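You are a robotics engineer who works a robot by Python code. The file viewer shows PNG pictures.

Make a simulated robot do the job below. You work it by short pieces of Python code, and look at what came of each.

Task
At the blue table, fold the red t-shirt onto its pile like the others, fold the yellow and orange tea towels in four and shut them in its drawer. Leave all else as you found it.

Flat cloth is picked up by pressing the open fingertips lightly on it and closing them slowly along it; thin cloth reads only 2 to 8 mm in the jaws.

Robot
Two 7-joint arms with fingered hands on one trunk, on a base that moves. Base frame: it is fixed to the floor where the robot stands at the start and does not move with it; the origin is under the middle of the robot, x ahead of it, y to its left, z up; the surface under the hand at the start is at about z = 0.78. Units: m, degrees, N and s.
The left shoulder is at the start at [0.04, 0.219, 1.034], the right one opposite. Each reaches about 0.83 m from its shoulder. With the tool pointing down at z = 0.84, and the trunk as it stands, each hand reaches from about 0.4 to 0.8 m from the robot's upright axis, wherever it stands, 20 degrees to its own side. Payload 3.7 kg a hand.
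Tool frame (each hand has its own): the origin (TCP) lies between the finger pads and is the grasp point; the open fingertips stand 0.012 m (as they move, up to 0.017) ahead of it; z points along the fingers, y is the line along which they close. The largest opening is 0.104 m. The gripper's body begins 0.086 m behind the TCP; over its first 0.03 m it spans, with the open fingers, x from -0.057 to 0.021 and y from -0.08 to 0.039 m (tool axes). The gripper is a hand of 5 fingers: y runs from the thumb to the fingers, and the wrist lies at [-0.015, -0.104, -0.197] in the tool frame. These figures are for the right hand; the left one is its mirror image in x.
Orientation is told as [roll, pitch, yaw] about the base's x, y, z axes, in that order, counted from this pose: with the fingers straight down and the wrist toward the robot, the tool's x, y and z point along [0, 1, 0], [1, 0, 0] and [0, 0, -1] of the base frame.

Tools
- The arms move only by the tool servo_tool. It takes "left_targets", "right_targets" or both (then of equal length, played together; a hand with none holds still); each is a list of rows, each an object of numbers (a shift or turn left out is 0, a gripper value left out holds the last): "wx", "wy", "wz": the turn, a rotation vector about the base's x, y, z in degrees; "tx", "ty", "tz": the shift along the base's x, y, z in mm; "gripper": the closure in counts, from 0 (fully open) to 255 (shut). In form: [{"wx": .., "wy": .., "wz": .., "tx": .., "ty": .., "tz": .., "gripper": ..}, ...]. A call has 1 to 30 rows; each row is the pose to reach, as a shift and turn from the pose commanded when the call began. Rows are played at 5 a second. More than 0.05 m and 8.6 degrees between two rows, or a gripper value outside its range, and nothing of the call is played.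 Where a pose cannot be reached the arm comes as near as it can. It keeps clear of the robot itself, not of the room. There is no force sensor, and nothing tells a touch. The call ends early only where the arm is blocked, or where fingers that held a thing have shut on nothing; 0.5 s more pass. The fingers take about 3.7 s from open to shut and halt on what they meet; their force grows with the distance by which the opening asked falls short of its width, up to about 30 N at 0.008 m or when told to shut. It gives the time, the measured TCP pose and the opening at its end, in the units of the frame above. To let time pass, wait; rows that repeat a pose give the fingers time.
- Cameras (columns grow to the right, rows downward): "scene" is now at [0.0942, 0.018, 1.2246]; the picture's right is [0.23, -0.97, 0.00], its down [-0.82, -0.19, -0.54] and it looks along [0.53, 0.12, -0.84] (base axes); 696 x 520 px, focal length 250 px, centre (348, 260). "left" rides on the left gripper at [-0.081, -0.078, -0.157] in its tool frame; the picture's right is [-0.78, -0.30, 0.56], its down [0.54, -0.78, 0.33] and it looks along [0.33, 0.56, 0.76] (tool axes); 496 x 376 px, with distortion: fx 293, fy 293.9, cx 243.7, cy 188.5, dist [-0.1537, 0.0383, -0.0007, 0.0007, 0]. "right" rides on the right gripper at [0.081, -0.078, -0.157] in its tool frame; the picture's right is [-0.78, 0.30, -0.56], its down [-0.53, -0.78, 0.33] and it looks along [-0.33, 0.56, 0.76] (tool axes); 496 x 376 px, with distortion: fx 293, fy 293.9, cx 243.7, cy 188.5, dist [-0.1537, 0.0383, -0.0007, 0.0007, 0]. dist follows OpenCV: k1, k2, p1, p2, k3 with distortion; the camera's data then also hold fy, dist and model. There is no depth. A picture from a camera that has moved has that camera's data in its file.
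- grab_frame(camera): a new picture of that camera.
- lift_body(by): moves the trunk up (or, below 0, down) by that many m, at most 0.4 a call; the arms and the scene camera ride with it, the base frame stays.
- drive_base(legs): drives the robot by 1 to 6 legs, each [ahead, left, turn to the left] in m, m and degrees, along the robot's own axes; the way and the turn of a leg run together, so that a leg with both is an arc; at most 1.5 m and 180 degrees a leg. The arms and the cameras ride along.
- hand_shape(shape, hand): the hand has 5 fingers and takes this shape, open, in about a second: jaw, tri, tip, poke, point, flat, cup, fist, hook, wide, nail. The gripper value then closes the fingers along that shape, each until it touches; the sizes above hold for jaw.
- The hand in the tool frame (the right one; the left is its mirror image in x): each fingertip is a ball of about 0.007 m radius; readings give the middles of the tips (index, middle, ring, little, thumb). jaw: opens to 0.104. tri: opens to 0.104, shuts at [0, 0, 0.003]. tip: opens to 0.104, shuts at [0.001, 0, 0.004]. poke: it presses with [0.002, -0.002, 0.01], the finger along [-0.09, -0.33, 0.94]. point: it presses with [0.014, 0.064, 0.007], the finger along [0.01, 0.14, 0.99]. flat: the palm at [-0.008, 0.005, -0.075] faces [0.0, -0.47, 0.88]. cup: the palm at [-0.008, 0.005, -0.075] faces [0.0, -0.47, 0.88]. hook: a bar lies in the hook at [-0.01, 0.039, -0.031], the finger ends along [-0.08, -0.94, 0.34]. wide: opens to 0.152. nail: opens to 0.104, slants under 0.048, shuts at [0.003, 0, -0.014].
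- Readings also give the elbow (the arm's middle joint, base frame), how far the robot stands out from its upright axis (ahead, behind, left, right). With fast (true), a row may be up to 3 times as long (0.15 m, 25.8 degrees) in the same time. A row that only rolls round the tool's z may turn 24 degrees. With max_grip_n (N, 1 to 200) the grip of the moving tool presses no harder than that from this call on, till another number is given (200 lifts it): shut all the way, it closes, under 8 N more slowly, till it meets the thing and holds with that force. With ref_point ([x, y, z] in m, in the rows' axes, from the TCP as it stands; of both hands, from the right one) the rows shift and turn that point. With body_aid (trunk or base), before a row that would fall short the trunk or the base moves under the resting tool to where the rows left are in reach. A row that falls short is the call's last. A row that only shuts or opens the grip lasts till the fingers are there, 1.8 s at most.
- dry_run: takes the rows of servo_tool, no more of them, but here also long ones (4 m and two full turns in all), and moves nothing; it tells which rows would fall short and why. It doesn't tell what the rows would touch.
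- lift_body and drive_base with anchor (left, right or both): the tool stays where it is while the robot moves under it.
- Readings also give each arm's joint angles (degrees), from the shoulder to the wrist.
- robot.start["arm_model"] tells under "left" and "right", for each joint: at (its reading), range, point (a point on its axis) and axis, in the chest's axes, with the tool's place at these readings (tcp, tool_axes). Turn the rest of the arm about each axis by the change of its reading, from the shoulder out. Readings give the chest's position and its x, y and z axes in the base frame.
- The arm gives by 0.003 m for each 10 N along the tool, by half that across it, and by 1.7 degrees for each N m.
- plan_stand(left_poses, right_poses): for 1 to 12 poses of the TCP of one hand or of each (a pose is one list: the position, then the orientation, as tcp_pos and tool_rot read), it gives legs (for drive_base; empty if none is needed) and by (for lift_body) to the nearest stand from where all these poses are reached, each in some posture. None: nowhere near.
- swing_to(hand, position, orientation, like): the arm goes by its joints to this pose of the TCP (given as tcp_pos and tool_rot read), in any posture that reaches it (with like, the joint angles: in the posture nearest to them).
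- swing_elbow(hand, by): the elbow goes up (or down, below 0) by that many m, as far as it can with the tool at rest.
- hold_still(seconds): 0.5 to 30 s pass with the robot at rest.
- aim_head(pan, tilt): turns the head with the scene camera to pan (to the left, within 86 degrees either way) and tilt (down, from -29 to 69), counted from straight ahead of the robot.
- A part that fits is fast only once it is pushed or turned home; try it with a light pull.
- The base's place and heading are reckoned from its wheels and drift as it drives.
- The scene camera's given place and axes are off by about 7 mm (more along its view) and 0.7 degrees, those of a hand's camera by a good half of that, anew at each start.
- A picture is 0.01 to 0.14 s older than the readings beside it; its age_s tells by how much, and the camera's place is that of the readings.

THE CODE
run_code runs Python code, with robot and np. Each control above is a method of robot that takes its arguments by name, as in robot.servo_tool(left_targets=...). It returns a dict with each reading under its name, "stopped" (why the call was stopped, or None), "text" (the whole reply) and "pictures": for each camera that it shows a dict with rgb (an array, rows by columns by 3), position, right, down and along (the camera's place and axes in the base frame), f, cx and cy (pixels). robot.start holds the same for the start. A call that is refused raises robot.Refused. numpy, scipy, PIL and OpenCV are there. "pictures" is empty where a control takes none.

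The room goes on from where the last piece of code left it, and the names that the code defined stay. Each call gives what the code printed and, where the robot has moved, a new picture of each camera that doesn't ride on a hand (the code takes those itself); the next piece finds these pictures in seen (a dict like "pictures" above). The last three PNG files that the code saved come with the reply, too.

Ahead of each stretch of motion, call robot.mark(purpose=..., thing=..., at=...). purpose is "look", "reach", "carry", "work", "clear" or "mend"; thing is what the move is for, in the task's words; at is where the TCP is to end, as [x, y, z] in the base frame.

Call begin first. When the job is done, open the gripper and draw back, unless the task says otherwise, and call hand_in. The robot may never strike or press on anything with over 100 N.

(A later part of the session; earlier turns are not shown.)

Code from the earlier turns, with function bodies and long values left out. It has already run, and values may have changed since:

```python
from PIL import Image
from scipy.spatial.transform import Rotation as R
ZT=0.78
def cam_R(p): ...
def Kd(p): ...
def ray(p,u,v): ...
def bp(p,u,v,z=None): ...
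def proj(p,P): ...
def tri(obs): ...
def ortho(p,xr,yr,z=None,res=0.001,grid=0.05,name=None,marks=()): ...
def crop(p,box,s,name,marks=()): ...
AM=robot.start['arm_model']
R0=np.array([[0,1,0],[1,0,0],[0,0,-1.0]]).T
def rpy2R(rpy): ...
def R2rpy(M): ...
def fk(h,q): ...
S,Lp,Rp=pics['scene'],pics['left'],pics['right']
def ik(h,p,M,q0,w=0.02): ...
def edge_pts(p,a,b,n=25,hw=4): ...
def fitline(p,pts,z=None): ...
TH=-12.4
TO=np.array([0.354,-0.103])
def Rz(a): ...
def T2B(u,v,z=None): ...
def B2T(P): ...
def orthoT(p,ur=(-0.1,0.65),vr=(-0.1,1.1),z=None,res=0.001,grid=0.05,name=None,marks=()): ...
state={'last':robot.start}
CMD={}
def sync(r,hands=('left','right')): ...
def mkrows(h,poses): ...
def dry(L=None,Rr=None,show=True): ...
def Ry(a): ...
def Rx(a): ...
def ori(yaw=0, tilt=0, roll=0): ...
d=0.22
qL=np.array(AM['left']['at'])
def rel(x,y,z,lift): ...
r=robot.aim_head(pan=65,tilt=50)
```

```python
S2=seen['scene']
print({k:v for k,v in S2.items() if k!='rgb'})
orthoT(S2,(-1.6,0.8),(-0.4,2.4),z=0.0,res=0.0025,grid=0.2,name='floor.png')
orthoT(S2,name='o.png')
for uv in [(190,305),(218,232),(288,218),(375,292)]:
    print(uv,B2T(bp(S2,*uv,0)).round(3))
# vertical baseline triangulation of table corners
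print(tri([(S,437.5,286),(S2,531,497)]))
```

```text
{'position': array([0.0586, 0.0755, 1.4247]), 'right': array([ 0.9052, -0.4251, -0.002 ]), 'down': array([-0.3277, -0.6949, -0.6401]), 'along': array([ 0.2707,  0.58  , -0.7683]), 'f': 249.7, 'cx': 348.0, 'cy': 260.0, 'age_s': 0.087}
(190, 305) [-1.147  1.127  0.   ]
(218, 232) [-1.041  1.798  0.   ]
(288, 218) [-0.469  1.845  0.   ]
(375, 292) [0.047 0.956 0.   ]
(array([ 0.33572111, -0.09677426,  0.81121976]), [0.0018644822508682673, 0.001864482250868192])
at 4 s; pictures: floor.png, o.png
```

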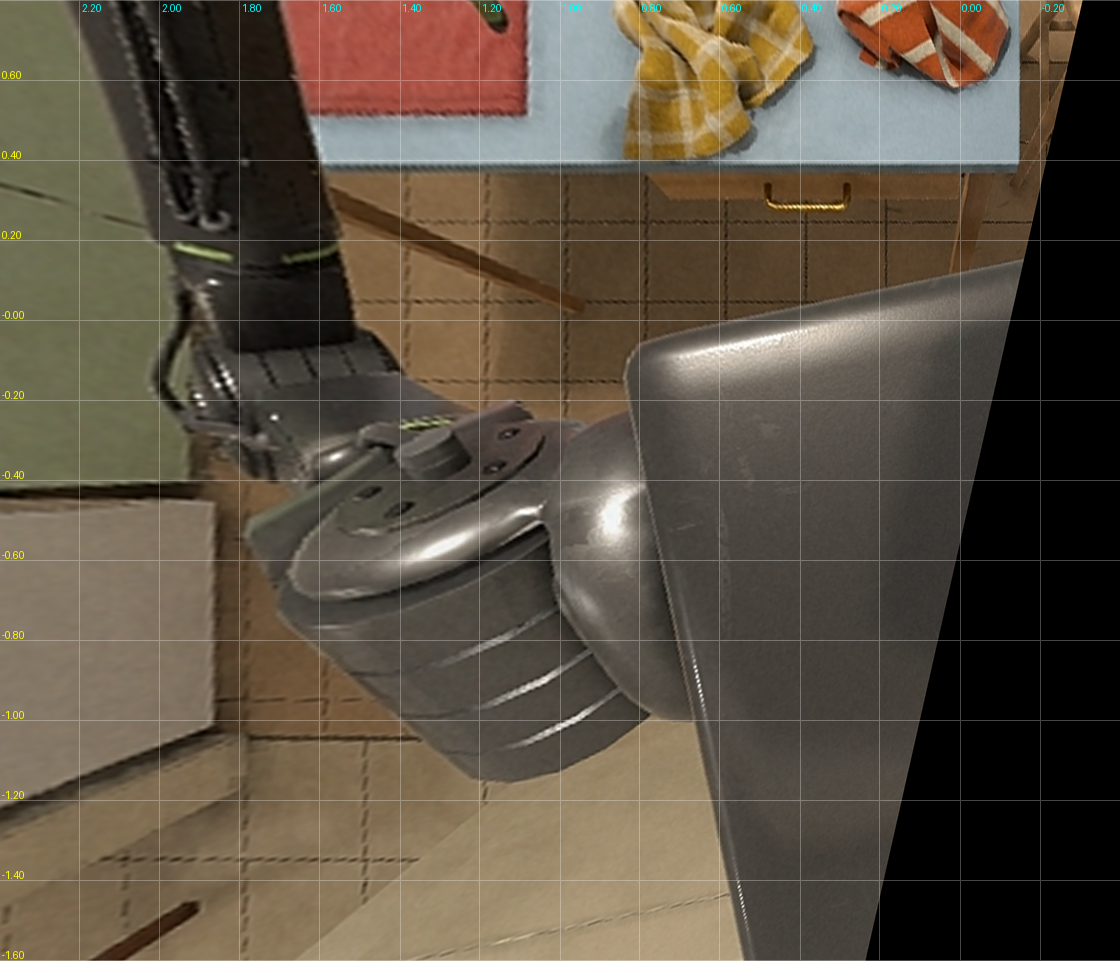

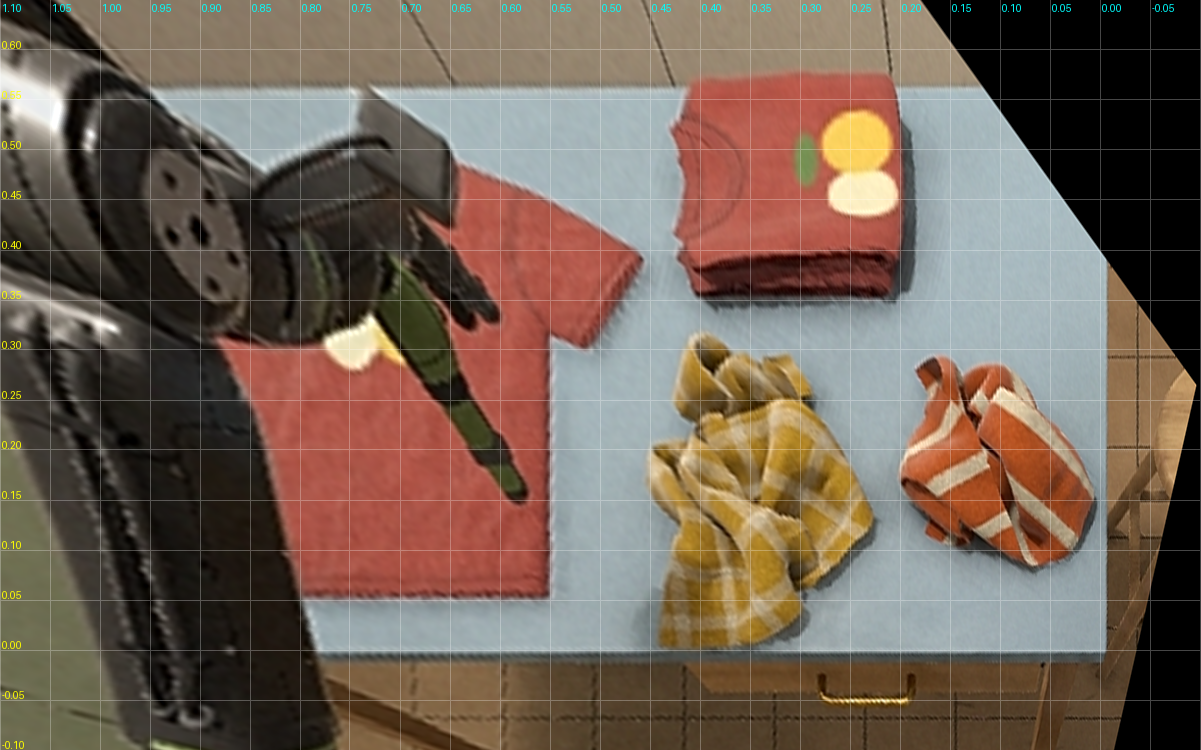

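```python
def base_T(r=None):
    r=r or state['last']; x,y,hd=r['robot x, y, heading']; p=B2T([x,y,0]); return p[0],p[1],hd-TH
def drive_to(u,v,hd=0,via=(),**kw):
    x,y,h=state['last']['robot x, y, heading']; legs=[]
    for (uu,vv,hh) in list(via)+[(u,v,hd)]:
        P=T2B(uu,vv); dh=hh+TH-h
        dl=Rz(-h)@np.array([P[0]-x,P[1]-y,0])
        legs.append([float(dl[0]),float(dl[1]),float(dh)]); x,y,h=P[0],P[1],hh+TH
    return legs
state['last']=r
print(base_T(), drive_to(-0.23,0.72))
# the way and the turn run together (arc): convert the chord to the body-frame path
def arc_leg(leg):
    a=np.radians(leg[2])
    if abs(a)<1e-6: return leg
    V=np.array([[np.sin(a),-(1-np.cos(a))],[1-np.cos(a),np.sin(a)]])/a
    s=np.linalg.solve(V,leg[:2]); return [float(s[0]),float(s[1]),leg[2]]
print(arc_leg(drive_to(-0.23,0.72)[0]))
robot.mark(purpose='reach',thing='red t-shirt',at=list(T2B(0.27,1.03,1.01)))
r=robot.drive_base(legs=[arc_leg(drive_to(-0.23,0.72)[0])]); print(r['text']); state['last']=r; sync(r); print(base_T())
r=robot.aim_head(pan=0,tilt=58); state['last']=r
```

```text
(np.float64(-0.3677690229048709), np.float64(0.0311537444233682), 12.200000000000001) [[0.28022792747627434, 0.6441752681968327, -12.200000000000001]]
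[0.21058617510045619, 0.6715740479974041, -12.200000000000001]
time_s: 8.7
left_tcp_pos: [0.8289, 0.8377, 1.0117]
left_tool_rot: [-0.1, -0.2, -12.0]
left_gripper_width: 0.1035
left_shape: jaw
left_fingertips: [[-0.0067, 0.058, 0.0028], [0.0105, 0.0589, 0.0034], [0.0271, 0.0596, 0.0001], [0.0429, 0.0572, -0.018], [-0.0001, -0.0585, 0.0027]]
left_joint angles: [33.3, 49.1, -15.9, 113.5, 44.9, -90.5, 27.9]
left_elbow: [0.539, 1.0421, 1.058]
right_tcp_pos: [0.7668, 0.4059, 1.0803]
right_tool_rot: [0.1, -0.1, -12.4]
right_gripper_width: 0.1038
right_shape: jaw
right_fingertips: [[0.0061, 0.058, 0.0032], [-0.011, 0.0596, 0.0038], [-0.0277, 0.0588, 0.0001], [-0.043, 0.0572, -0.0188], [-0.0006, -0.0595, 0.0015]]
right_joint angles: [74.1, 32.9, -59.2, 107.6, -131.9, 98.2, -120.3]
right_elbow: [0.4979, 0.199, 1.1591]
trunk travel left (down, up): [-0.462, 0.01]
robot x, y, heading: [0.2777, 0.6311, -11.9]
stands out: [0.6, 0.3, 0.53, 0.45]
chest position: [0.2786, 0.6316, 1.2242]
chest axes: [[0.9781, -0.2082, -0.0024], [0.2082, 0.9781, 0.0], [0.0024, -0.0005, 1.0]]
head pan, tilt: [64.9, 50.1]
(np.float64(-0.23215729851023809), np.float64(0.7005908140622656), 0.5)
at 10 s; pictures: scene
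```

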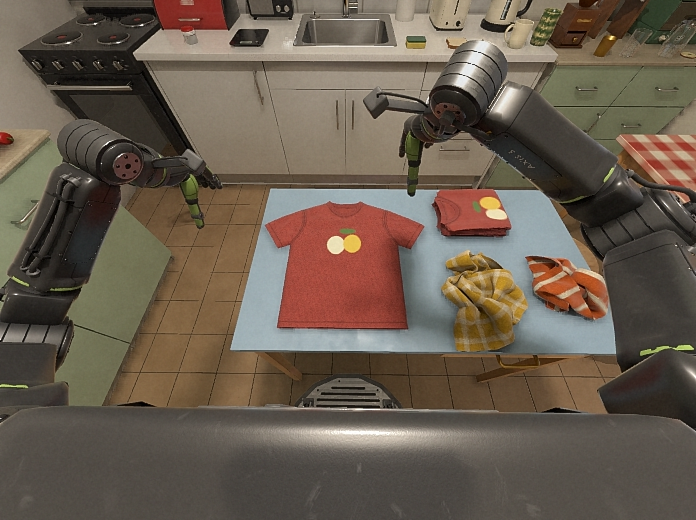

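```python
S3=seen['scene']
print({k:v for k,v in S3.items() if k!='rgb'})
orthoT(S3,name='o.png')
def grab(c):
    return robot.grab_frame(camera=c)['pictures'][c]
L3=grab('left');R3=grab('right')
im=np.hstack([L3['rgb'],R3['rgb']]); Image.fromarray(im).resize((1488,564),Image.LANCZOS).save('hands.png')
crop(S3,(250,180,530,260),5,'c1.png')
def tabfit(S,segs):
    for nm,a,b in segs:
        c,d,e=fitline(S,edge_pts(S,a,b)); print(nm,B2T(c).round(4),(np.degrees(np.arctan2(d[1],d[0]))-TH).round(2),round(e,4))
tabfit(S3,[('near',(236,350),(450,352)),('left',(233,342),(258,235)),('far',(275,188),(400,189)),('right',(548,195),(585,255))])
```

```text
{'position': array([0.3706, 0.6134, 1.4139]), 'right': array([-2.066e-01, -9.784e-01,  8.000e-04]), 'down': array([-0.8315,  0.1752, -0.5272]), 'along': array([ 0.5157, -0.1096, -0.8497]), 'f': 249.7, 'cx': 348.0, 'cy': 260.0, 'age_s': 0.084}
near [-0.0042  0.7162  0.78  ] -90.1 0.0014
left [0.1674 0.9929 0.78  ] -0.17 0.001
far [0.5614 0.7467 0.78  ] -89.72 0.0026
right [ 0.3968 -0.0019  0.78  ] 180.4 0.0048
at 10 s; pictures: o.png, hands.png, c1.png
```

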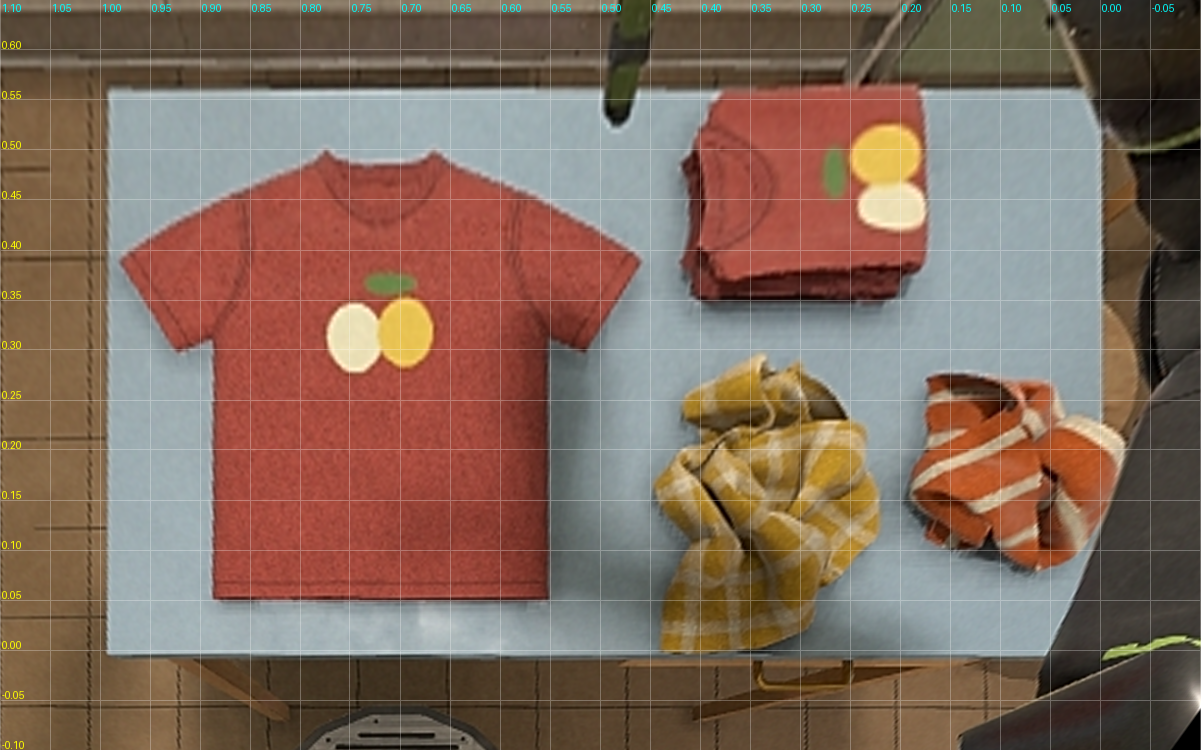

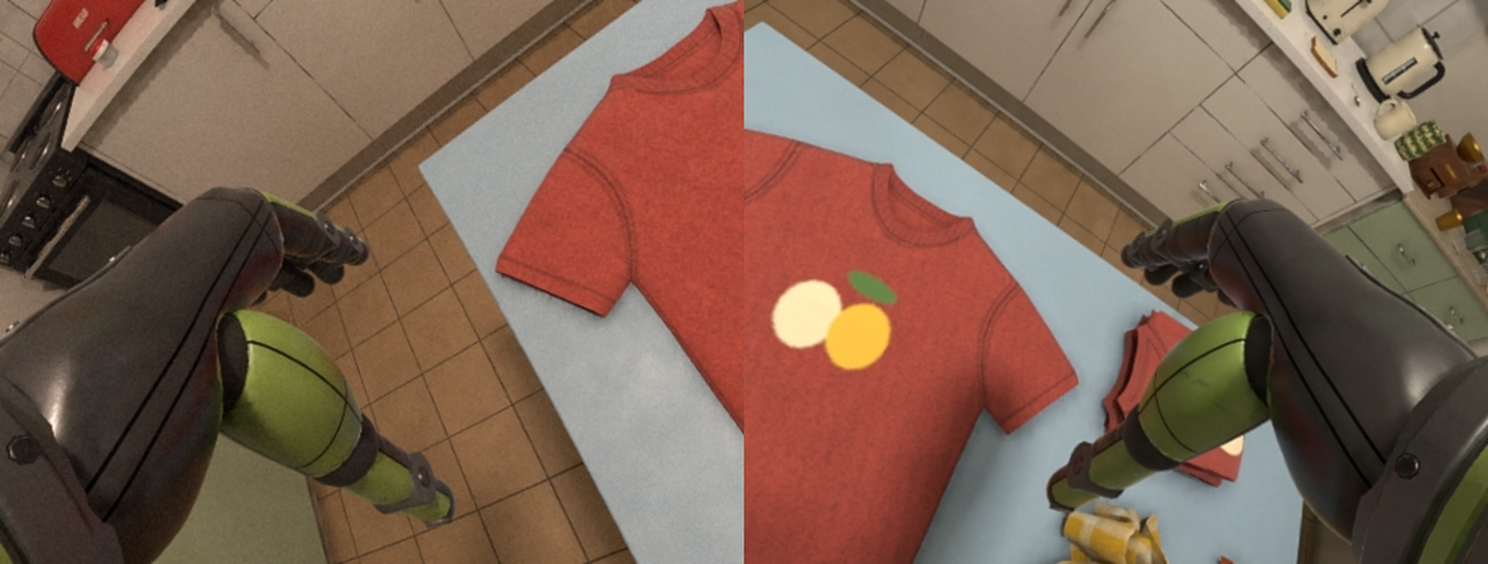

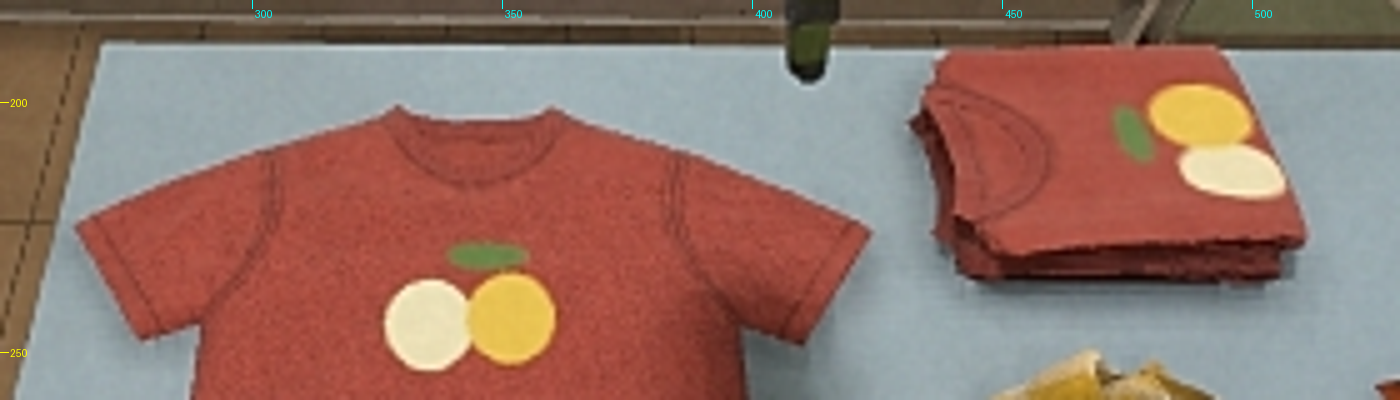

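```python
from scipy.interpolate import CubicHermiteSpline, PchipInterpolator
G={'left':0.0,'right':0.0}
def w2g(w): return float(np.clip(255*(1-w/0.104),0,255))
def kf2pose(k): return T2B(k[0],k[1],ZT+k[2]), ori(k[3]+TH,k[4],k[5]), k[6]
def pose2kf(p,M,g):
    t=B2T(p); e=R2rpy(M); return np.array([t[0],t[1],t[2]-ZT,(e[2]-TH+180)%360-180,-e[1],e[0],g])
def cur(h): return pose2kf(*CMD[h],G[h])
def meas(h,r=None):
    r=r or state['last']; return pose2kf(np.array(r[h+'_tcp_pos']),rpy2R(r[h+'_tool_rot']),r[h+'_gripper_width'])
def K(h,prev=None,**kw):
    k=(cur(h) if prev is None else np.array(prev,float)).copy()
    for i,n in enumerate(['u','v','h','yaw','tilt','roll','g']):
        if n in kw: k[i]=kw[n]
        if 'd'+n in kw: k[i]+=kw['d'+n]
    return k
def keys(h,*ds):
    out=[];prev=None
    for d_ in ds:
        prev=K(h,prev,**d_); out.append(prev)
    return out
def plan(L=None,Rr=None,speed=0.16,wspeed=32,gspeed=65,durs=None):
    ks={h:np.vstack([cur(h)]+list(k)) for h,k in (('left',L),('right',Rr)) if k is not None}
    n=len(next(iter(ks.values())))-1
    sp=np.broadcast_to(speed,n)
    if durs is None:
        durs=[]
        for i in range(n):
            t=0.2
            for h,k in ks.items():
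                a,b=kf2pose(k[i]),kf2pose(k[i+1])
                t=max(t,np.linalg.norm(a[0]-b[0])/sp[i],np.degrees(R.from_matrix(a[1]@b[1].T).magnitude())/wspeed,abs(k[i][6]-k[i+1][6])/gspeed)
            durs.append(t)
    durs=np.array(durs,float)
    for it in range(40):
        T=np.r_[0,np.cumsum(durs)]; N=max(1,int(np.ceil(T[-1]/0.2-1e-6))); ts=np.linspace(0,T[-1],N+1); out={}; ok=True
        for h,k in ks.items():
            if n>1:
                dv=PchipInterpolator(T,k).derivative()(T)
            else: dv=np.zeros_like(k)
            dv[0]=0.5*(k[1]-k[0])/durs[0]; dv[-1]=0.3*(k[-1]-k[-2])/durs[-1]
            kk=CubicHermiteSpline(T,k,dv)(ts); ps=[kf2pose(x) for x in kk]
            for a,b in zip(ps[:-1],ps[1:]):
                if np.linalg.norm(a[0]-b[0])>0.048 or np.degrees(R.from_matrix(a[1]@b[1].T).magnitude())>8.3: ok=False
            out[h]=ps[1:]
        if ok: return out
        durs=durs*1.06
    raise RuntimeError
def report(r):
    s=f"t={r['time_s']} stopped={r['stopped']}"
    for h in ('left','right'):
        m=meas(h,r); c=cur(h)
        s+=f"\n {h}: uvh={m[:3].round(4)} ytr={m[3:6].round(1)} w={m[6]:.4f} err_mm={((m[:3]-c[:3])*1000).round(1)} elbow={B2T(r[h+'_elbow']).round(2)} q={np.round(r[h+'_joint angles']).astype(int)}"
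    print(s)
def play(pl,free=False,quiet=False,**kw):
    N=len(next(iter(pl.values()))); nch=int(np.ceil(N/30)); edges=np.linspace(0,N,nch+1).round().astype(int)
    for a,b in zip(edges[:-1],edges[1:]):
        args={h+'_targets':mkrows(h,ps[a:b]) for h,ps in pl.items()}
        r=robot.servo_tool(**args,**kw); state['last']=r
        for h,ps in pl.items():
            CMD[h]=(ps[b-1][0],ps[b-1][1]); G[h]=float(np.clip(ps[b-1][2],0,255))
        extra=[l for l in r['text'].split('\n') if not any(l.startswith(x) for x in ('time_s','left_','right_','trunk travel','robot x','stands out','chest ','head pan'))]
        if extra: print(extra)
        if r['stopped'] or any('short' in l for l in extra):
            report(r); sync(r,pl.keys()); state['bad']=True; return r
    state['bad']=False
    if not quiet: report(r)
    if free: sync(r,pl.keys())
    return r
def check(pl,step=None):
    N=len(next(iter(pl.values()))); step=step or int(np.ceil(N/30)); idx=list(range(N-1,-1,-step))[::-1]
    r=dry(*( [pl[h][i] for i in idx] if h in pl else None for h in ('left','right')),show=False)
    if r is None: return False
    ls=[l for l in r['text'].split('\n') if 'fingertips at' not in l]
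    print(N,'rows (step',step,'):',ls); return not any('would fall short' in l for l in ls)
def upd(r,show=True):
    state['last']=r; sync(r)
    if show: report(r); print(' base',np.round(base_T(),3),'chest z',r['chest position'][2])
    return r
def hands(name='hands.png',s=1.5):
    global PL,PR
    PL=grab('left');PR=grab('right')
    im=Image.fromarray(np.hstack([PL['rgb'],PR['rgb']])); im.resize((int(im.width*s),int(im.height*s)),Image.LANCZOS).save(name)
upd(state['last'])
p,M,_=kf2pose([0.36,0.56,0.22,10,0,0,0])
robot.mark(purpose='reach',thing='red t-shirt',at=list(T2B(0.42,0.575,0.80)))
r=robot.swing_to(hand='right',position=list(map(float,p)),orientation=list(map(float,R2rpy(M))),like=[45,35,-25,90,35,-75,20]); upd(r)
```

```text
t=10.4 stopped=None
 left: uvh=[0.2622 1.0219 0.2314] ytr=[ 0.5  0.2 -0.1] w=0.1035 err_mm=[0. 0. 0.] elbow=[-0.07  1.16  1.06] q=[ 33  49 -16 114  45 -90  28]
 right: uvh=[0.2942 0.5869 0.3004] ytr=[0.  0.1 0.1] w=0.1038 err_mm=[0. 0. 0.] elbow=[0.08 0.33 1.16] q=[  74   33  -59  108 -132   98 -120]
 base [-0.232  0.701  0.5  ] chest z 1.2242
t=16.7 stopped=None
 left: uvh=[0.2623 1.0215 0.2316] ytr=[ 0.5  0.2 -0.1] w=0.1035 err_mm=[0. 0. 0.] elbow=[-0.07  1.16  1.06] q=[ 33  49 -16 114  45 -91  28]
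 right: uvh=[0.3602 0.5593 0.2207] ytr=[ 9.9  0.1 -0.1] w=0.1038 err_mm=[0. 0. 0.] elbow=[0.05 0.37 1.06] q=[ 52  23 -35  92  32 -89  26]
 base [-0.232  0.701  0.5  ] chest z 1.2237
at 17 s; pictures: scene
```

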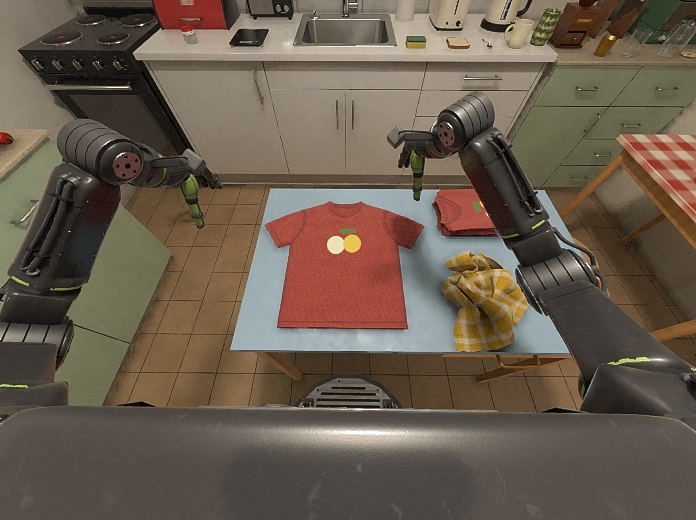

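```python
VC=0.72
def flipkeys(h,s):
    return keys(h,dict(u=0.417,v=VC+s*0.14,h=0.05,yaw=0,tilt=0,roll=0,g=w2g(0.045)),dict(h=0.013),dict(u=0.43,h=0.15,tilt=10),dict(u=0.50,h=0.46,tilt=55),dict(u=0.32,h=0.25,tilt=40,yaw=-s*10),dict(u=0.10,h=0.03,tilt=5,yaw=-s*25))
ok=check(plan(flipkeys('left',1),flipkeys('right',-1)))
if ok:
    robot.mark(purpose='reach',thing='red t-shirt',at=list(T2B(0.417,VC+0.14,0.793)))
    pl=plan(flipkeys('left',1)[:1],flipkeys('right',-1)[:1])
    r=play(pl,free=True); print(r['left_fingertips'],r['right_fingertips'])
    hands()
    orthoT(PL,(0.25,0.6),(0.65,1.05),z=ZT+0.005,res=0.0006,name='ol.png'); orthoT(PR,(0.25,0.6),(0.4,0.8),z=ZT+0.005,res=0.0006,name='or.png')
```

```text
Traceback (most recent call last):
  File "code12", line 5, in <module>
    ok=check(plan(flipkeys('left',1),flipkeys('right',-1)))
                  ~~~~~~~~^^^^^^^^^^
  File "code12", line 4, in flipkeys
    return keys(h,dict(u=0.417,v=VC+s*0.14,h=0.05,yaw=0,tilt=0,roll=0,g=w2g(0.045)),dict(h=0.013),dict(u=0.43,h=0.15,tilt=10),dict(u=0.50,h=0.46,tilt=55),dict(u=0.32,h=0.25,tilt=40,yaw=-s*10),dict(u=0.10,h=0.03,tilt=5,yaw=-s*25))
  File "code11", line 20, in keys
    prev=K(h,prev,**d_); out.append(prev)
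TypeError: K() got multiple values for argument 'h'
at 17 s; pictures: none, as the robot has not moved
```

```python
def K(hand,prev=None,**kw):
    k=(cur(hand) if prev is None else np.array(prev,float)).copy()
    for i,n in enumerate(['u','v','h','yaw','tilt','roll','g']):
        if n in kw: k[i]=kw[n]
        if 'd'+n in kw: k[i]+=kw['d'+n]
    return k
ok=check(plan(flipkeys('left',1),flipkeys('right',-1)))
if ok:
    robot.mark(purpose='reach',thing='red t-shirt',at=list(T2B(0.417,VC+0.14,0.793)))
    pl=plan(flipkeys('left',1)[:1],flipkeys('right',-1)[:1])
    r=play(pl,free=True); print(r['left_fingertips'],r['right_fingertips'])
    hands()
    orthoT(PL,(0.25,0.6),(0.65,1.05),z=ZT+0.005,res=0.0006,name='ol.png'); orthoT(PR,(0.25,0.6),(0.4,0.8),z=ZT+0.005,res=0.0006,name='or.png')
```

```text
45 rows (step 2 ): ['every row is in reach']
["left joints allow a turn about the tool's z of: [60.0, -60.0]", "right joints allow a turn about the tool's z of: [60.0, -60.0]"]
t=20.3 stopped=None
 left: uvh=[0.4158 0.8591 0.0519] ytr=[ 0.  -0.1 -0.2] w=0.0452 err_mm=[-1.2 -0.9  1.9] elbow=[0.04 0.99 1.02] q=[ 46  14 -38  63  18 -62  28]
 right: uvh=[0.4165 0.5799 0.0492] ytr=[ 0.4 -0.2 -0.1] w=0.0444 err_mm=[-0.5 -0.1 -0.8] elbow=[0.05 0.44 1.02] q=[ 46  11 -40  62  16 -63  32]
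[[-0.0061, 0.03, 0.004], [0.0109, 0.0291, 0.0039], [0.0265, 0.0302, 0.0005], [0.0434, 0.032, -0.0118], [-0.0001, -0.031, 0.003]] [[0.006, 0.0297, 0.0038], [-0.0112, 0.03, 0.0041], [-0.0271, 0.0306, -0.0004], [-0.0433, 0.0324, -0.0124], [0.0001, -0.03, 0.0031]]
at 20 s; pictures: scene, hands.png, ol.png, or.png
```

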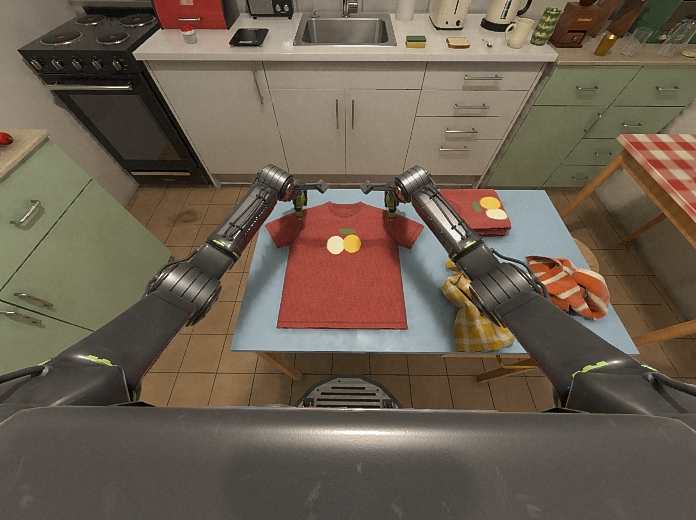

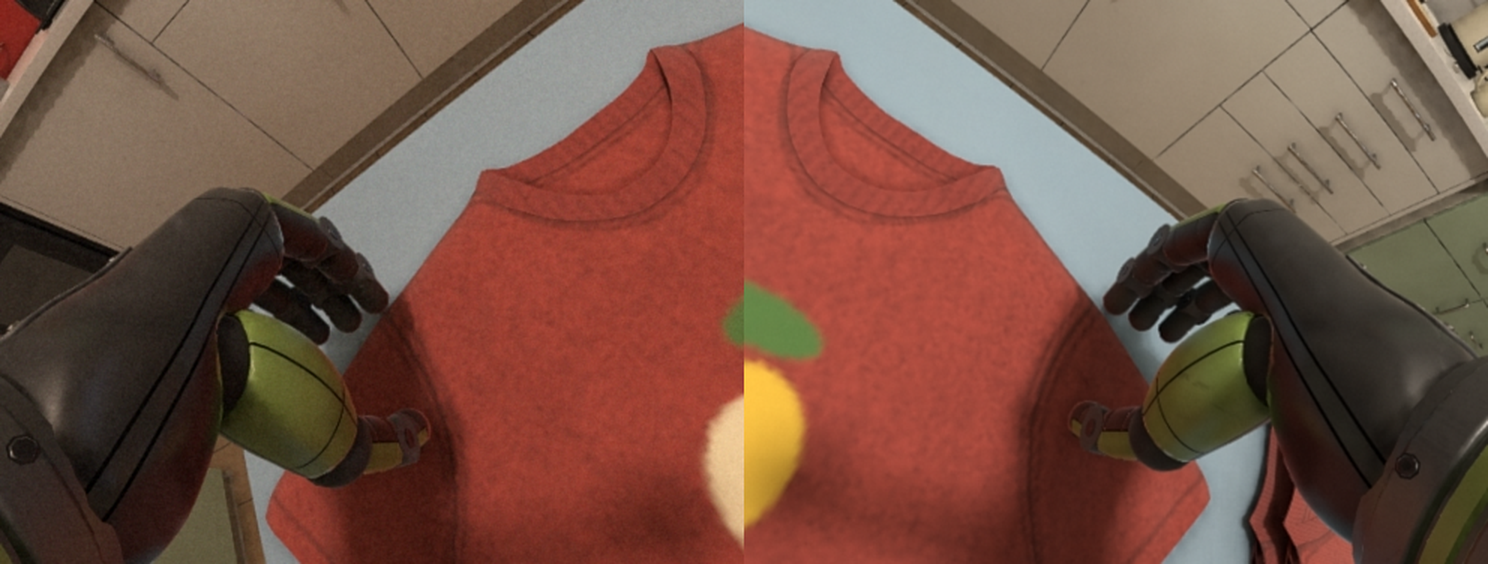

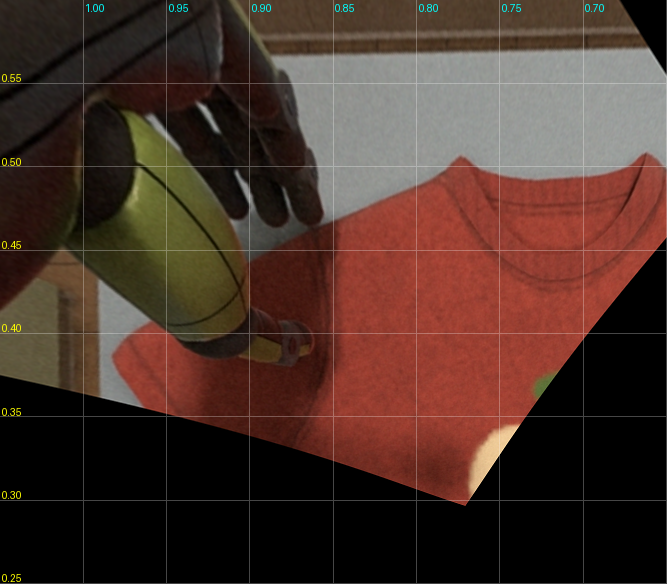

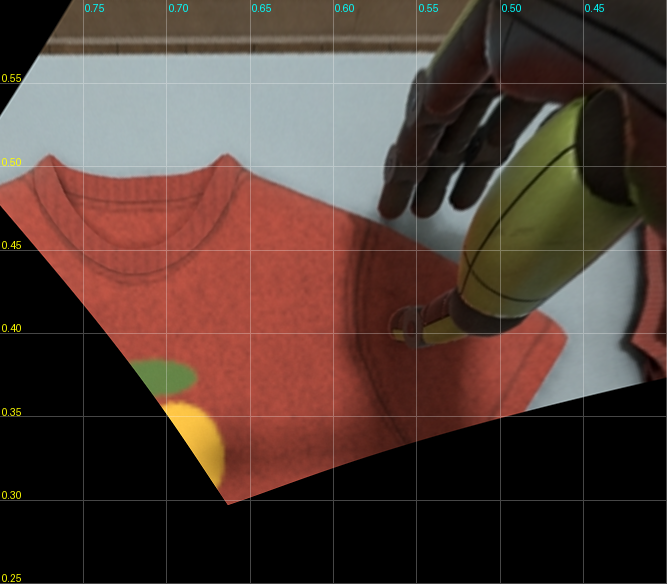

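```python
VC=0.717
r=play(plan(keys('left',dict(u=0.423,v=VC+0.14,h=0.013,yaw=0,tilt=0,roll=0)),keys('right',dict(u=0.423,v=VC-0.14,h=0.013,yaw=0,tilt=0,roll=0)),speed=0.04))
print(r['left_fingertips'],r['right_fingertips'])
hands()
```

```text
["left joints allow a turn about the tool's z of: [50.0, -50.0]", "right joints allow a turn about the tool's z of: [50.0, -50.0]"]
t=21.8 stopped=None
 left: uvh=[0.4235 0.8572 0.0158] ytr=[0.1 0.3 0.3] w=0.0455 err_mm=[0.5 0.2 2.8] elbow=[0.04 0.97 1.02] q=[ 46  11 -38  53  17 -55  27]
 right: uvh=[0.4228 0.5766 0.0138] ytr=[-0.1  0.1  0.4] w=0.0444 err_mm=[-0.2 -0.4  0.8] elbow=[0.05 0.45 1.02] q=[ 46   9 -40  53  16 -55  31]
[[-0.0062, 0.0292, 0.0041], [0.0109, 0.0291, 0.0039], [0.0265, 0.0302, 0.0005], [0.0434, 0.032, -0.0118], [-0.0001, -0.031, 0.003]] [[0.006, 0.0297, 0.0038], [-0.0112, 0.03, 0.0041], [-0.0271, 0.0306, -0.0004], [-0.0433, 0.0324, -0.0124], [0.0001, -0.03, 0.0031]]
at 22 s; pictures: scene, hands.png
```

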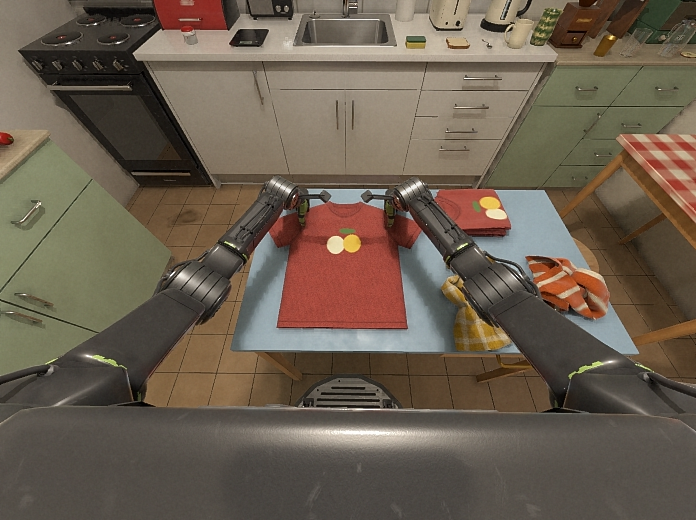

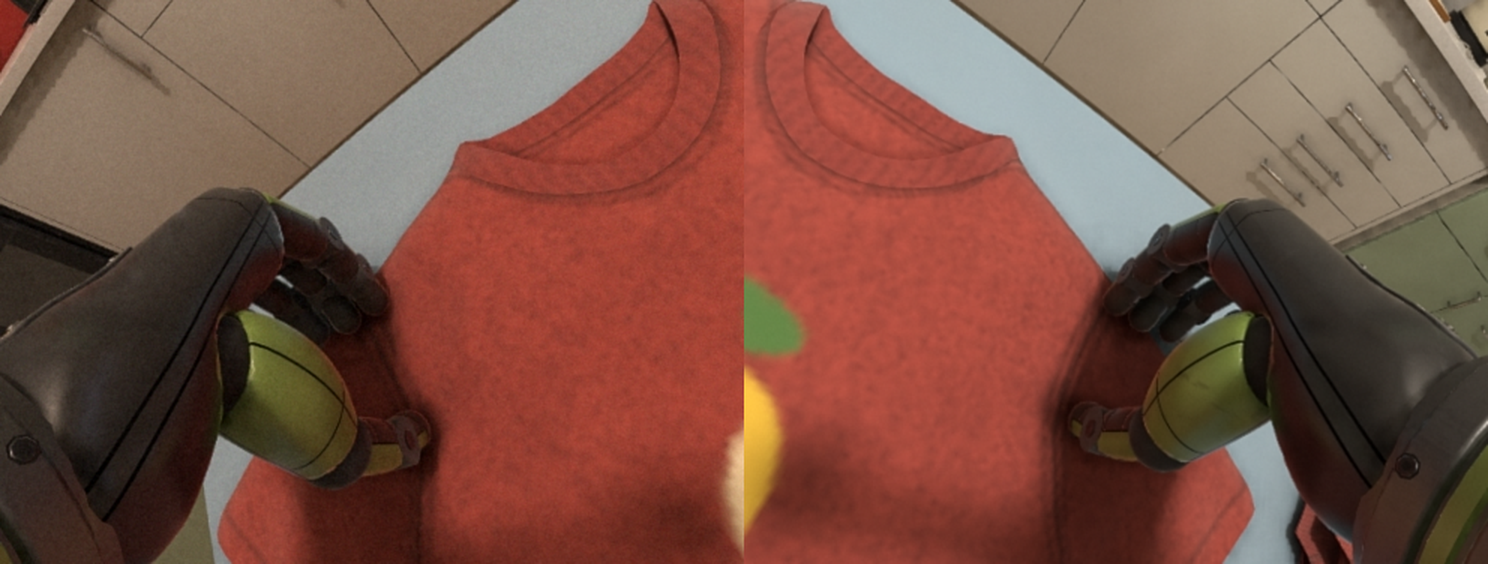

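```python
r=play(plan(keys('left',dict(h=0.013),dict(g=255),dict()),keys('right',dict(h=0.011),dict(g=255),dict()),durs=[0.2,2.4,0.4]))
print(r['left_fingertips'],r['right_fingertips'])
hands()
```

```text
["left joints allow a turn about the tool's z of: [50.0, -50.0]", "right joints allow a turn about the tool's z of: [50.0, -50.0]"]
t=25.7 stopped=None
 left: uvh=[0.4237 0.8566 0.0161] ytr=[0.  0.5 0.2] w=0.0020 err_mm=[ 0.7 -0.4  3.1] elbow=[0.04 0.97 1.02] q=[ 46  11 -38  53  17 -54  27]
 right: uvh=[0.4231 0.5781 0.0132] ytr=[-0.1  0.2  0.4] w=0.0032 err_mm=[0.1 1.1 2.2] elbow=[0.05 0.45 1.02] q=[ 46   9 -40  52  15 -55  31]
[[-0.0055, 0.0085, 0.0045], [0.011, 0.0087, 0.0034], [0.0272, 0.003, 0.0012], [0.0431, 0.0047, -0.0115], [0.0014, 0.0026, -0.002]] [[0.0087, 0.0074, 0.0038], [-0.0112, 0.0108, 0.0039], [-0.0272, 0.0049, 0.0013], [-0.0428, 0.006, -0.0118], [-0.0014, 0.0031, -0.0022]]
at 26 s; pictures: scene, hands.png
```

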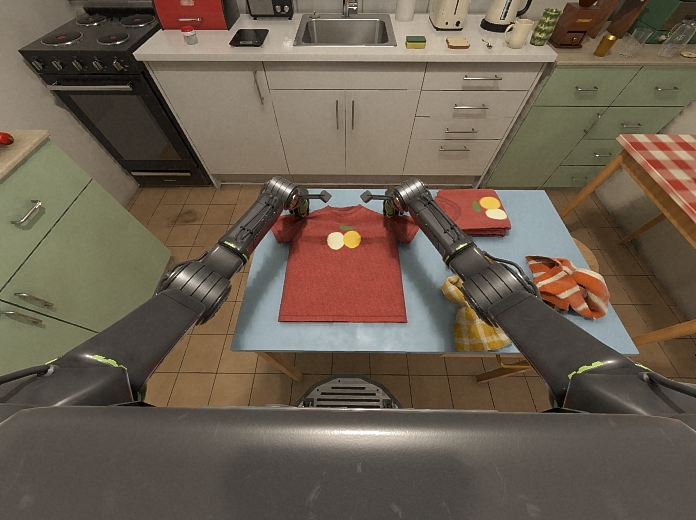

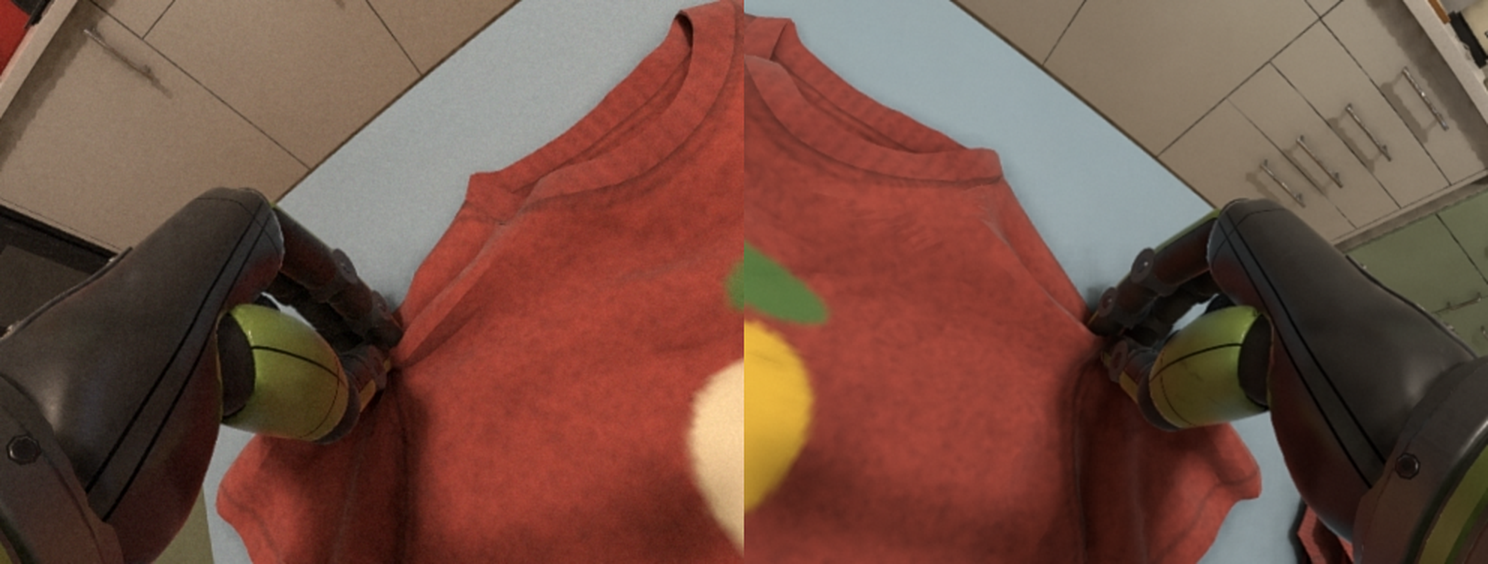

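```python
robot.mark(purpose='work',thing='red t-shirt (turn it over)',at=list(T2B(0.10,VC+0.14,0.80)))
r=play(plan(keys('left',dict(h=0.04),dict(u=0.435,h=0.15,tilt=12)),keys('right',dict(h=0.04),dict(u=0.435,h=0.15,tilt=12)),speed=[0.05,0.12]),free=True)
print(r['left_fingertips'],r['right_fingertips'])
hands()
```

```text
["left joints allow a turn about the tool's z of: [90.0, -90.0]", "right joints allow a turn about the tool's z of: [80.0, -90.0]"]
t=27.9 stopped=None
 left: uvh=[0.435  0.8567 0.1494] ytr=[ 0.1 12.   0.4] w=0.0003 err_mm=[-0.  -0.3 -0.6] elbow=[0.04 1.   1.03] q=[ 47  17 -37  77  13 -66  32]
 right: uvh=[0.4357 0.5774 0.1497] ytr=[-0.3 11.9  0.4] w=0.0023 err_mm=[ 0.7  0.4 -0.3] elbow=[0.05 0.41 1.03] q=[ 48  15 -39  77  12 -67  36]
[[-0.0068, 0.0083, 0.0037], [0.011, 0.0087, 0.0034], [0.0272, 0.0009, 0.0], [0.0426, 0.0039, -0.0119], [0.0007, 0.0024, -0.0007]] [[0.0087, 0.0074, 0.0038], [-0.0121, 0.0102, 0.004], [-0.0269, 0.0034, 0.0008], [-0.0432, 0.0053, -0.0118], [-0.0014, 0.0031, -0.0022]]
at 29 s; pictures: scene, hands.png
```

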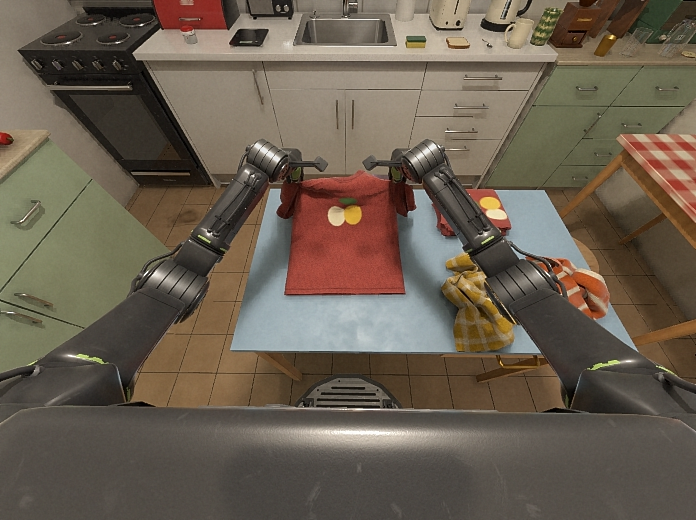

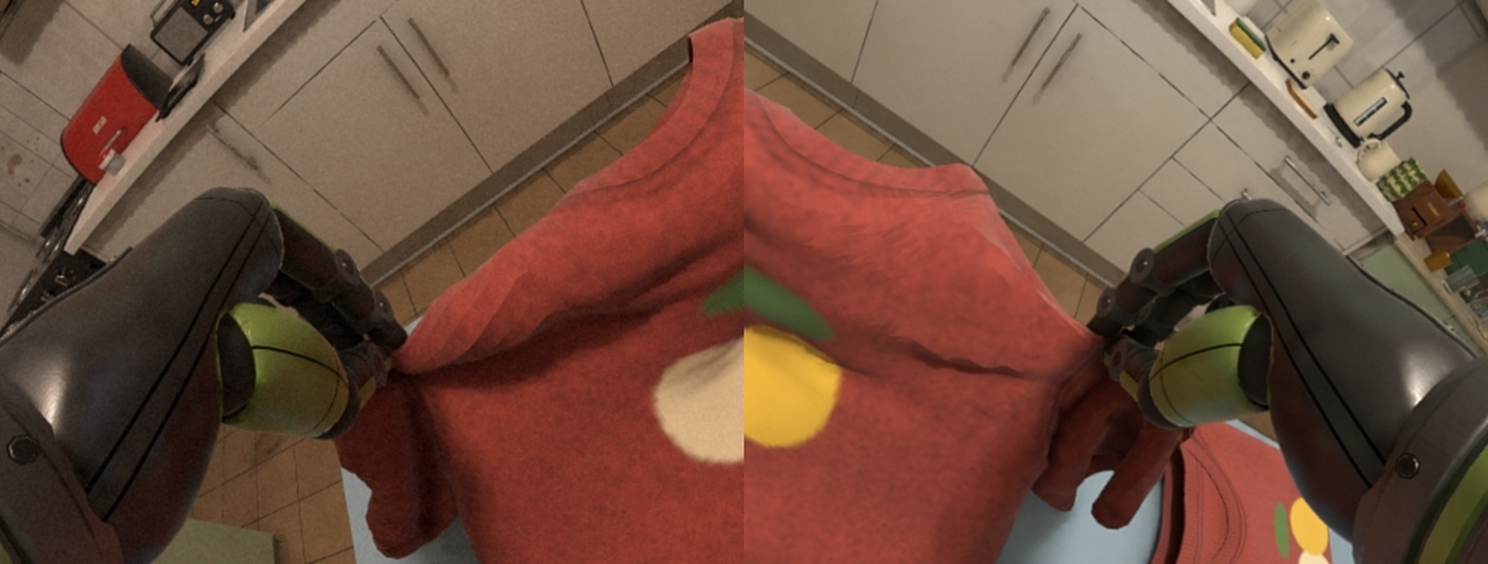

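```python
kk=[dict(u=0.47,h=0.30,tilt=32),dict(u=0.52,h=0.425,tilt=55)]
pl=plan(keys('left',*kk),keys('right',*kk),speed=0.14,wspeed=25)
if check(pl):
    r=play(pl,free=True)
    hands()
    S=grab('scene'); crop(S,(230,60,470,300),4,'c1.png')
```

```text
11 rows (step 1 ): ['every row is in reach']
["left joints allow a turn about the tool's z of: [50.0, -120.0]", "right joints allow a turn about the tool's z of: [110.0, -50.0]"]
t=31.8 stopped=None
 left: uvh=[0.5207 0.8572 0.425 ] ytr=[-0.1 54.8  0.3] w=0.0003 err_mm=[0.7 0.5 0. ] elbow=[0.08 0.99 1.08] q=[ 59  15 -31  80  -8 -45  39]
 right: uvh=[0.5198 0.5778 0.4256] ytr=[ 0.1 55.   0. ] w=0.0023 err_mm=[-0.2  0.4  0.6] elbow=[0.09 0.42 1.09] q=[ 61  14 -36  80 -11 -47  45]
at 34 s; pictures: scene, hands.png, c1.png
```

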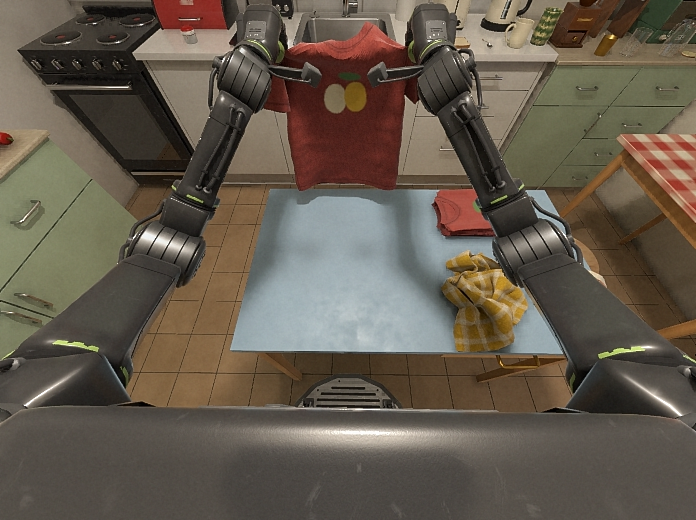

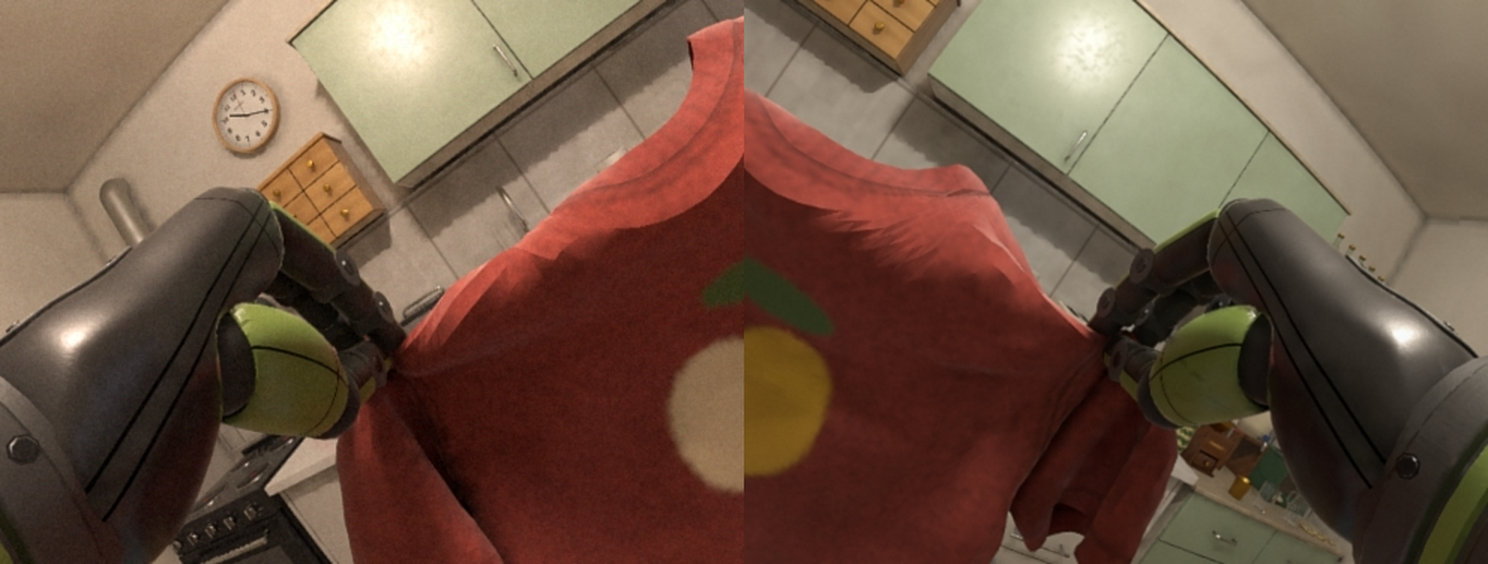

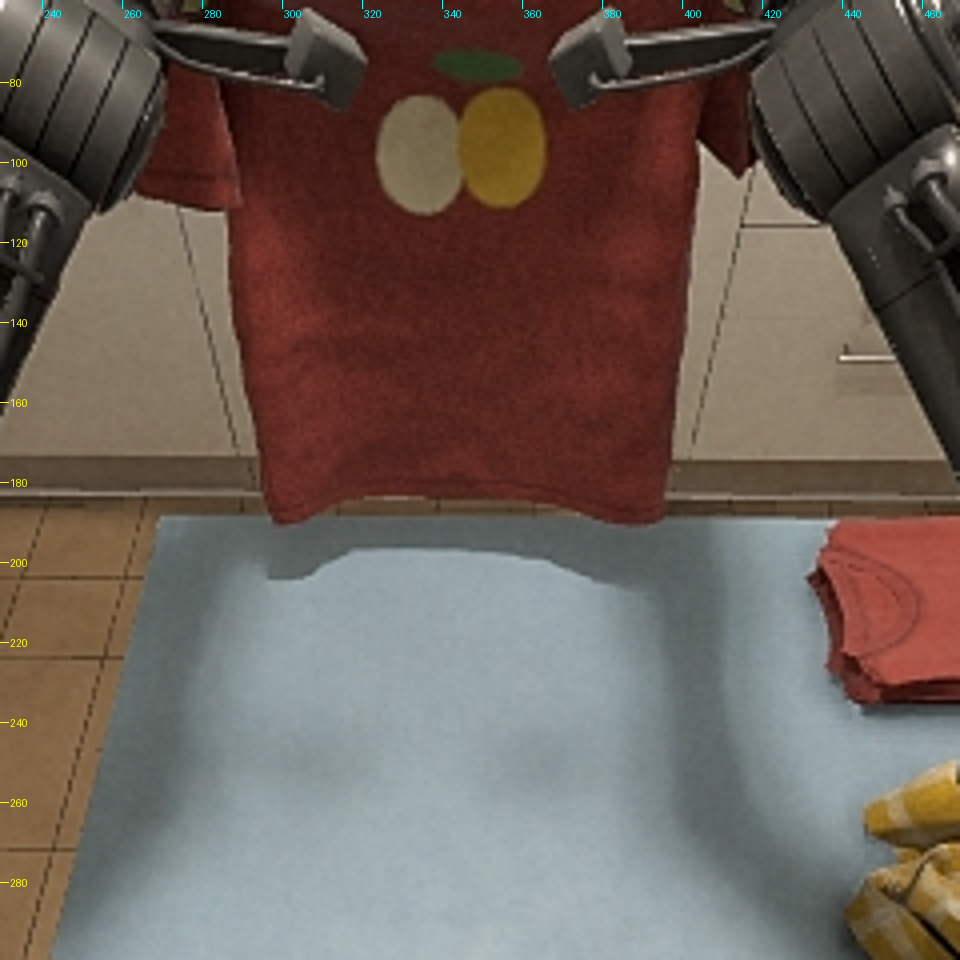

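```python
def lay(h,s,tilt,yaw):
    return keys(h,dict(u=0.495,h=0.372,tilt=53),dict(u=0.40,h=0.295,tilt=50,yaw=-s*yaw*0.25),dict(u=0.27,h=0.18,tilt=(50+tilt)/2,yaw=-s*yaw*0.6),dict(u=0.17,h=0.08,tilt=tilt,yaw=-s*yaw*0.9),dict(u=0.115,h=0.032,tilt=tilt,yaw=-s*yaw))
for tilt,yaw in [(45,10),(45,20),(35,15)]:
    L_=lay('left',1,tilt,yaw);R_=lay('right',-1,tilt,yaw)
    L_+= [K('left',L_[-1],du=-0.03,dh=0.05,dv=0.03)]; R_+=[K('right',R_[-1],du=-0.03,dh=0.05,dv=-0.03)]
    print(tilt,yaw); check(plan(L_,R_))
```

```text
45 10
20 rows (step 1 ): ['every row is in reach']
45 20
20 rows (step 1 ): ['every row is in reach']
35 15
20 rows (step 1 ): ['every row is in reach']
at 38 s; pictures: scene
```

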